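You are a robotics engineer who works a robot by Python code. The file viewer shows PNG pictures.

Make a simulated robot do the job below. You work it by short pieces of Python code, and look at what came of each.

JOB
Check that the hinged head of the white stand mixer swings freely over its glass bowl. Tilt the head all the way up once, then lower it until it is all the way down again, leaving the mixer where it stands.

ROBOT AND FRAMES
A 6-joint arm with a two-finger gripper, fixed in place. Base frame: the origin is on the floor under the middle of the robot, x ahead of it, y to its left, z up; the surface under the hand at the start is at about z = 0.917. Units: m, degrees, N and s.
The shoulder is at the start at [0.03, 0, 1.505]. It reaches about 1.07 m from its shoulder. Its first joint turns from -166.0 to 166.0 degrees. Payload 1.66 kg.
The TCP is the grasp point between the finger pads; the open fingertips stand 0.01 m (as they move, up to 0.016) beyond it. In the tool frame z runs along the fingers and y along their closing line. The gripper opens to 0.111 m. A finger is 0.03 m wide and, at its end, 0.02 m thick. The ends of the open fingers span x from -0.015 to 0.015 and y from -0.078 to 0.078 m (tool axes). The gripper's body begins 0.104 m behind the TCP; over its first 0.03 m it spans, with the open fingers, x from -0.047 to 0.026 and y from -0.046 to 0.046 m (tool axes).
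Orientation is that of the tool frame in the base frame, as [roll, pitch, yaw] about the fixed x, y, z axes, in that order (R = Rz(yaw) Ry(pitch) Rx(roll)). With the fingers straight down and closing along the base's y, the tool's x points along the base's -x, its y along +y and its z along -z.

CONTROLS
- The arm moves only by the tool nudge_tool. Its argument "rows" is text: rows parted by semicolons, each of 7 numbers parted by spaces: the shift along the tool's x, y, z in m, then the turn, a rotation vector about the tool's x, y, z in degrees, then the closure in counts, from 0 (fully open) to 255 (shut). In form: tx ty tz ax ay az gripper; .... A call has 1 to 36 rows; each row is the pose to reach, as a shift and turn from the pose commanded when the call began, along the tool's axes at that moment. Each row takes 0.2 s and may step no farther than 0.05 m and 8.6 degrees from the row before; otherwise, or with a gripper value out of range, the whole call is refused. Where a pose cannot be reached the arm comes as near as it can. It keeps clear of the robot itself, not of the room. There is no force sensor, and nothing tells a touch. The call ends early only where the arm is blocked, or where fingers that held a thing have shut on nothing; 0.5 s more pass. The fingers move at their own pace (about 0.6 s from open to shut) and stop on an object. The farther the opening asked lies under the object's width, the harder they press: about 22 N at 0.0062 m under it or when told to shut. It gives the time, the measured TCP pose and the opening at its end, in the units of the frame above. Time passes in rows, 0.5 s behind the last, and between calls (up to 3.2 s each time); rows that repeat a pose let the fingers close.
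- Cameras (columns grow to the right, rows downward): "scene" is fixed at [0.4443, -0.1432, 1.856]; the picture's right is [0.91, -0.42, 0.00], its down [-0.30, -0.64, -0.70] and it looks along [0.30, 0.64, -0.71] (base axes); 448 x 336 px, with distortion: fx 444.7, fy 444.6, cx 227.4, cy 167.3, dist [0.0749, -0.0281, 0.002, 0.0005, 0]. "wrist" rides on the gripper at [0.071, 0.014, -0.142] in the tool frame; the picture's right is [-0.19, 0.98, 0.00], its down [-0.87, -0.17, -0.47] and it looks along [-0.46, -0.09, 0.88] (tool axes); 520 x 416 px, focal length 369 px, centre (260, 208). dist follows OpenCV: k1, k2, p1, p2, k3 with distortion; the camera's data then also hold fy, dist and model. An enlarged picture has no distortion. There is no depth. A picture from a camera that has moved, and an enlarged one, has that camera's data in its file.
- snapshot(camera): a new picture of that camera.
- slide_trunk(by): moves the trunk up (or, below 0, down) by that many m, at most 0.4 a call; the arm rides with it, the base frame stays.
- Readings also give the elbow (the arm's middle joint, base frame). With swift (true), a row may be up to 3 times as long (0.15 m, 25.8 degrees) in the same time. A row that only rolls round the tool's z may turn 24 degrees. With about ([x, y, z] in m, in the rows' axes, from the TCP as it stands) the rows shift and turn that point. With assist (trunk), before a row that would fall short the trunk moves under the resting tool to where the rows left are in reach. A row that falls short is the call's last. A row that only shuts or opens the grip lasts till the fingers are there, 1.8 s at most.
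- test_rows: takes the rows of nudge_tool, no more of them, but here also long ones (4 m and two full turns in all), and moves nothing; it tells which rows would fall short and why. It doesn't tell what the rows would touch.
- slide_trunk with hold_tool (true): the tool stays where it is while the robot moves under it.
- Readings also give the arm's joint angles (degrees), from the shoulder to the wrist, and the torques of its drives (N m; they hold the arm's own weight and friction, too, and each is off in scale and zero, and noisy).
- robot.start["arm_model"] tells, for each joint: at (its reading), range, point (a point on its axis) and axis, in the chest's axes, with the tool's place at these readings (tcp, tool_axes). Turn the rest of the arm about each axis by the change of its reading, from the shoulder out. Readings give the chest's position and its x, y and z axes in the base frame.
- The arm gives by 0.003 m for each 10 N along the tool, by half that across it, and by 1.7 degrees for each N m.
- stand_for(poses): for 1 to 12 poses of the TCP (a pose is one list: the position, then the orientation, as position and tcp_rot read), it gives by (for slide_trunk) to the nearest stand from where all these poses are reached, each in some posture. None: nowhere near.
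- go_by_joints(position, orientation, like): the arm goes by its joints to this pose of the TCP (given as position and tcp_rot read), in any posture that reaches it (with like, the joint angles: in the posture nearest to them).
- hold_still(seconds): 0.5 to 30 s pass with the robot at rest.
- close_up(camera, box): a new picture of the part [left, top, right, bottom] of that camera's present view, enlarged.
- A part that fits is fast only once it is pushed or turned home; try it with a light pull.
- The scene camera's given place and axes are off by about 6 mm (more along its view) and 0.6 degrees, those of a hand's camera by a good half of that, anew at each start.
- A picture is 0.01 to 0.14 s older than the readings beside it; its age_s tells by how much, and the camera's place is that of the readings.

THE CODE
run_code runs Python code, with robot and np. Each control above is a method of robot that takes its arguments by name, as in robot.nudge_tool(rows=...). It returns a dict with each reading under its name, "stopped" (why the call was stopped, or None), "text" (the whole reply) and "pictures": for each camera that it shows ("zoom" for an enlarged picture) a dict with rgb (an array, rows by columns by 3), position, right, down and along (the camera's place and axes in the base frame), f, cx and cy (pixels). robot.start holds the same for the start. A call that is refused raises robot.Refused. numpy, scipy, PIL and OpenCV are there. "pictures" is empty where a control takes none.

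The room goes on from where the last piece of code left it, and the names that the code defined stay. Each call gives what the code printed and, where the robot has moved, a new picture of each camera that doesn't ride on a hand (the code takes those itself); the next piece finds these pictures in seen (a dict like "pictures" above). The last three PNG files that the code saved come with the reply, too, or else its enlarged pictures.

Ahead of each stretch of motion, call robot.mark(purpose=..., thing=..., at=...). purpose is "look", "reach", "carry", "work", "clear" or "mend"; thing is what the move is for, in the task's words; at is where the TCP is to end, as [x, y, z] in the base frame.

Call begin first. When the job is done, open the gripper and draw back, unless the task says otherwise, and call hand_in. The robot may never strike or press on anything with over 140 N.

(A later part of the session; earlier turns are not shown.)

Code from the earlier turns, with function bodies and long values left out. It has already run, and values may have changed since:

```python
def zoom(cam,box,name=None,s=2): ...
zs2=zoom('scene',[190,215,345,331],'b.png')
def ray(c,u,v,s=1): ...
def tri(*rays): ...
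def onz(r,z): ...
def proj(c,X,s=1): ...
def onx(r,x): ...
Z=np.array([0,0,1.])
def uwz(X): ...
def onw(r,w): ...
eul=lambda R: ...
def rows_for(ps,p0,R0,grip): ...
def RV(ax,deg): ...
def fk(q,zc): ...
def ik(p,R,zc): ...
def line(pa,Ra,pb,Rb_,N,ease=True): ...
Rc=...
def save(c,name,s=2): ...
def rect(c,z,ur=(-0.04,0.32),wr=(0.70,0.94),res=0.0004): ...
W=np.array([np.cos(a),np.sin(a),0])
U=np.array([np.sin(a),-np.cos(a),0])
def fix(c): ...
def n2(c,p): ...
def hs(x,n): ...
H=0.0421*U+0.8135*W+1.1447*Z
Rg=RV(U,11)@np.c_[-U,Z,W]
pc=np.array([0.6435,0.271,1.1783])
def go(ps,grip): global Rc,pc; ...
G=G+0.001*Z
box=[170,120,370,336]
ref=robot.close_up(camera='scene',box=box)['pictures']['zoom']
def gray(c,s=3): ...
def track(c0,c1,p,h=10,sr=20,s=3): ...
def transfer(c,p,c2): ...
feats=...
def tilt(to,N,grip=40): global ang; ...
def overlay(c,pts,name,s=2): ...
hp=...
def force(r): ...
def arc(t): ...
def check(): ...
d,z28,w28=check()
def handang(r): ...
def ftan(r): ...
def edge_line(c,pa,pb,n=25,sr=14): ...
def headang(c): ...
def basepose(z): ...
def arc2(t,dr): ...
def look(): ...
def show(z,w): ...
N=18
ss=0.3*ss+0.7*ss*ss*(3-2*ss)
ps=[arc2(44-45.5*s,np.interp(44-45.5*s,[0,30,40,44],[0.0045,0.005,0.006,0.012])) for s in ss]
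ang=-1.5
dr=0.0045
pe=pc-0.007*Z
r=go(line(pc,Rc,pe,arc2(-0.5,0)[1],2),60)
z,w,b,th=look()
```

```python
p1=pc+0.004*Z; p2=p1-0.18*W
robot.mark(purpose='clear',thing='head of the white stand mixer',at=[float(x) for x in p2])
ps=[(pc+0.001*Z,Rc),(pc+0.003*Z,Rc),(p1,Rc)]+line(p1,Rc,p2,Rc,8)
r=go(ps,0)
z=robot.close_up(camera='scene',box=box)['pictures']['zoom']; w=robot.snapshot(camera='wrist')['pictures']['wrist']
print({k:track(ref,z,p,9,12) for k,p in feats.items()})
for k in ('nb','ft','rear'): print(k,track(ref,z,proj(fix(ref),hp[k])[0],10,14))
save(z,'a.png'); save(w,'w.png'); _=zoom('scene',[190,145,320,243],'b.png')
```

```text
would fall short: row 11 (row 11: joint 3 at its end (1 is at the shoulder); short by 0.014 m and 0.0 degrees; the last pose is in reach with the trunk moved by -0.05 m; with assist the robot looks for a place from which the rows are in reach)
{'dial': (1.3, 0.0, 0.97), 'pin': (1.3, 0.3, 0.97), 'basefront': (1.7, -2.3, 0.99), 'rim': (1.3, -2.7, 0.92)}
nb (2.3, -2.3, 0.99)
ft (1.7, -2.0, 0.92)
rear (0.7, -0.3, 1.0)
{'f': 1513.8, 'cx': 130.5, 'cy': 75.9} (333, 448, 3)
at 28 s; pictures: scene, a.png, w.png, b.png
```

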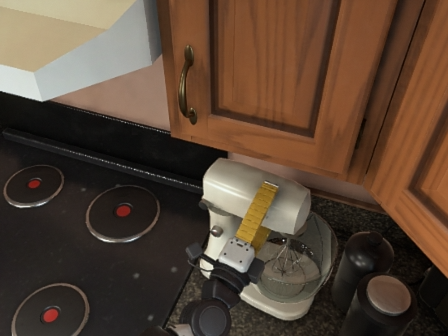

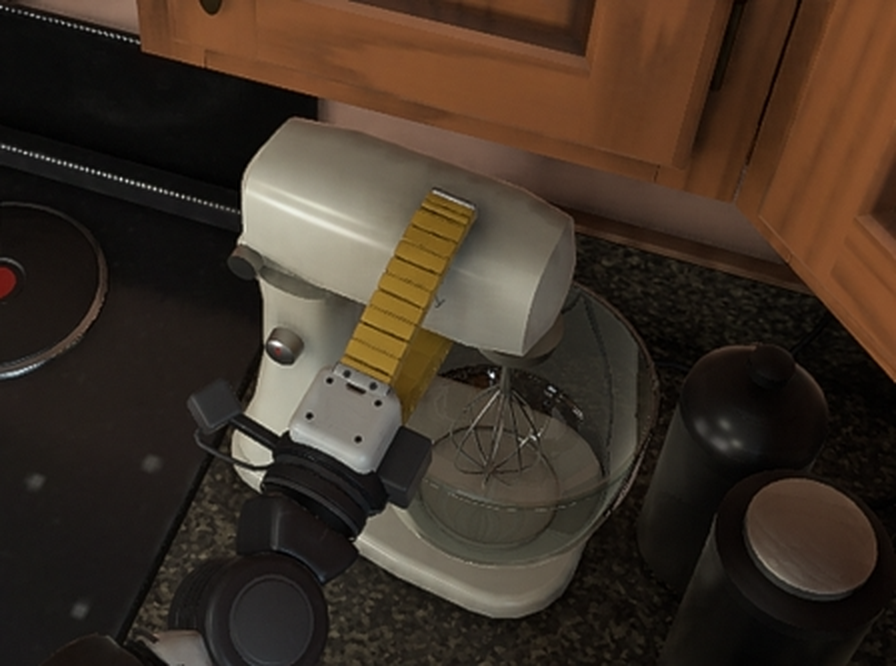

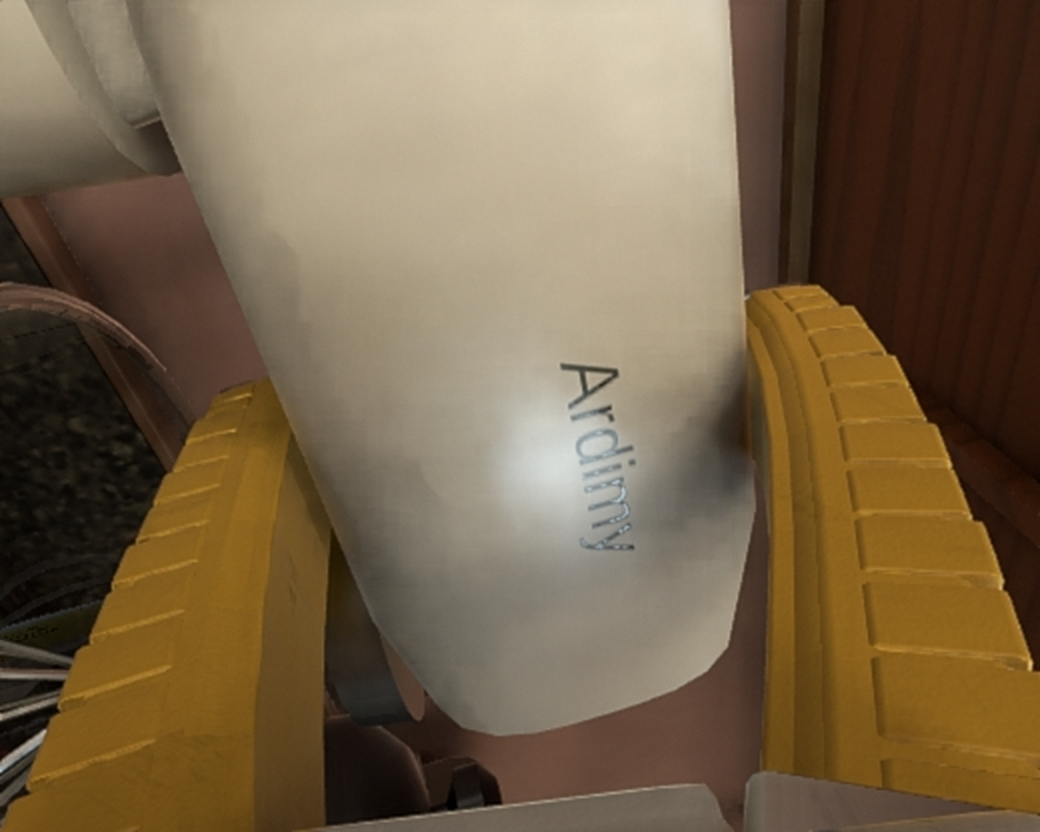

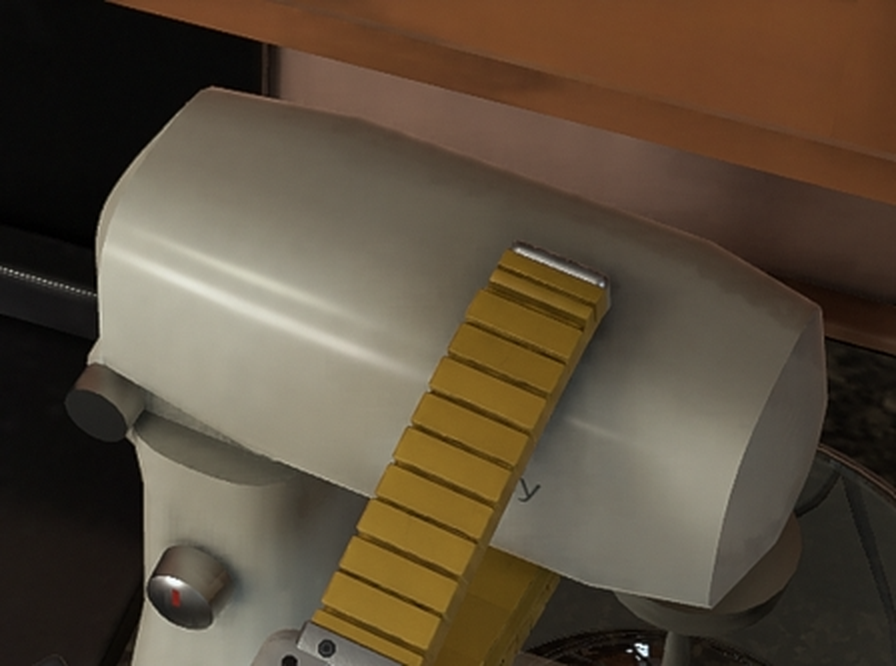

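```python
p1=pc+0.004*Z
back=[(p+0.04*np.clip(((p1-p)@W-0.07)/0.11,0,1)**1.5*Z,R) for p,R in line(p1,Rc,p1-0.18*W,Rc,8)]
robot.mark(purpose='clear',thing='head of the white stand mixer',at=[float(x) for x in back[-1][0]])
r=go([(pc+0.001*Z,Rc),(pc+0.003*Z,Rc),(p1,Rc)]+back,0)
z=robot.close_up(camera='scene',box=box)['pictures']['zoom']; w=robot.snapshot(camera='wrist')['pictures']['wrist']
print({k:track(ref,z,p,9,12) for k,p in feats.items()})
for k in ('nb','ft','rear'): print(k,track(ref,z,proj(fix(ref),hp[k])[0],10,14))
save(z,'a.png'); save(w,'w.png')
```

```text
stopped None t 30.2 err uwz [ 0.0004 -0.0005  0.0006] rot err [ 0.2  -0.1  -0.02] open 0.1107 
 q [-13.0, 26.5, 0.0, 160.5, 116.0, 25.3, -23.3] tau [2.13, -17.3, -0.22, -7.0, 0.44, 0.6, 0.06]
{'dial': (1.3, 0.0, 0.96), 'pin': (1.3, 0.3, 0.99), 'basefront': (2.3, -2.7, 0.99), 'rim': (1.3, -2.7, 0.92)}
nb (2.3, -2.3, 0.98)
ft (1.7, -2.0, 0.92)
rear (0.7, -0.3, 1.0)
at 30 s; pictures: scene, a.png, w.png
```

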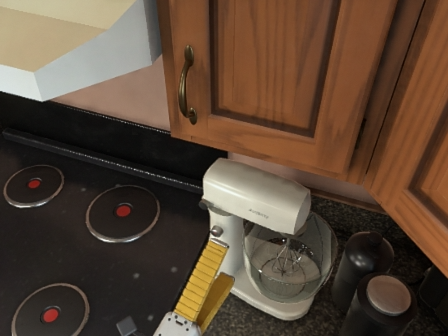

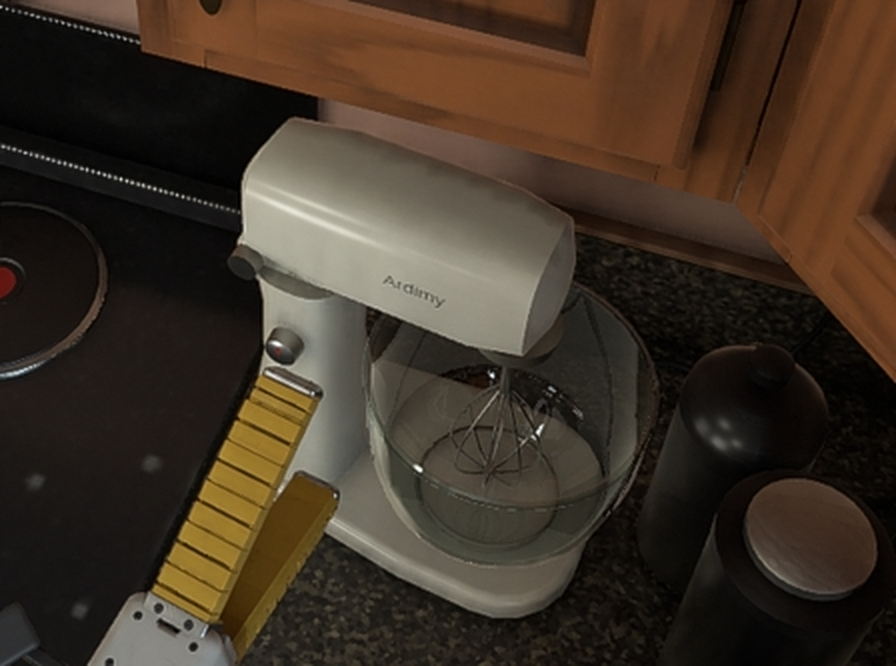

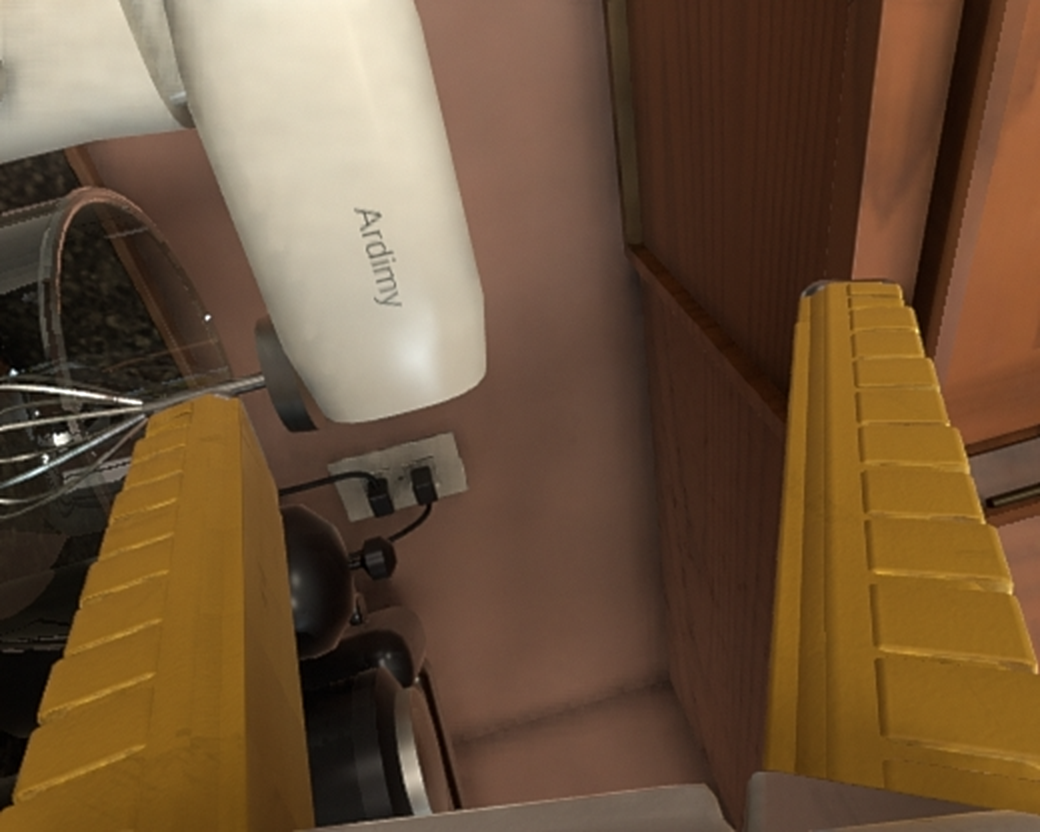

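Request:
hand_in()

```text
Handed in.
```

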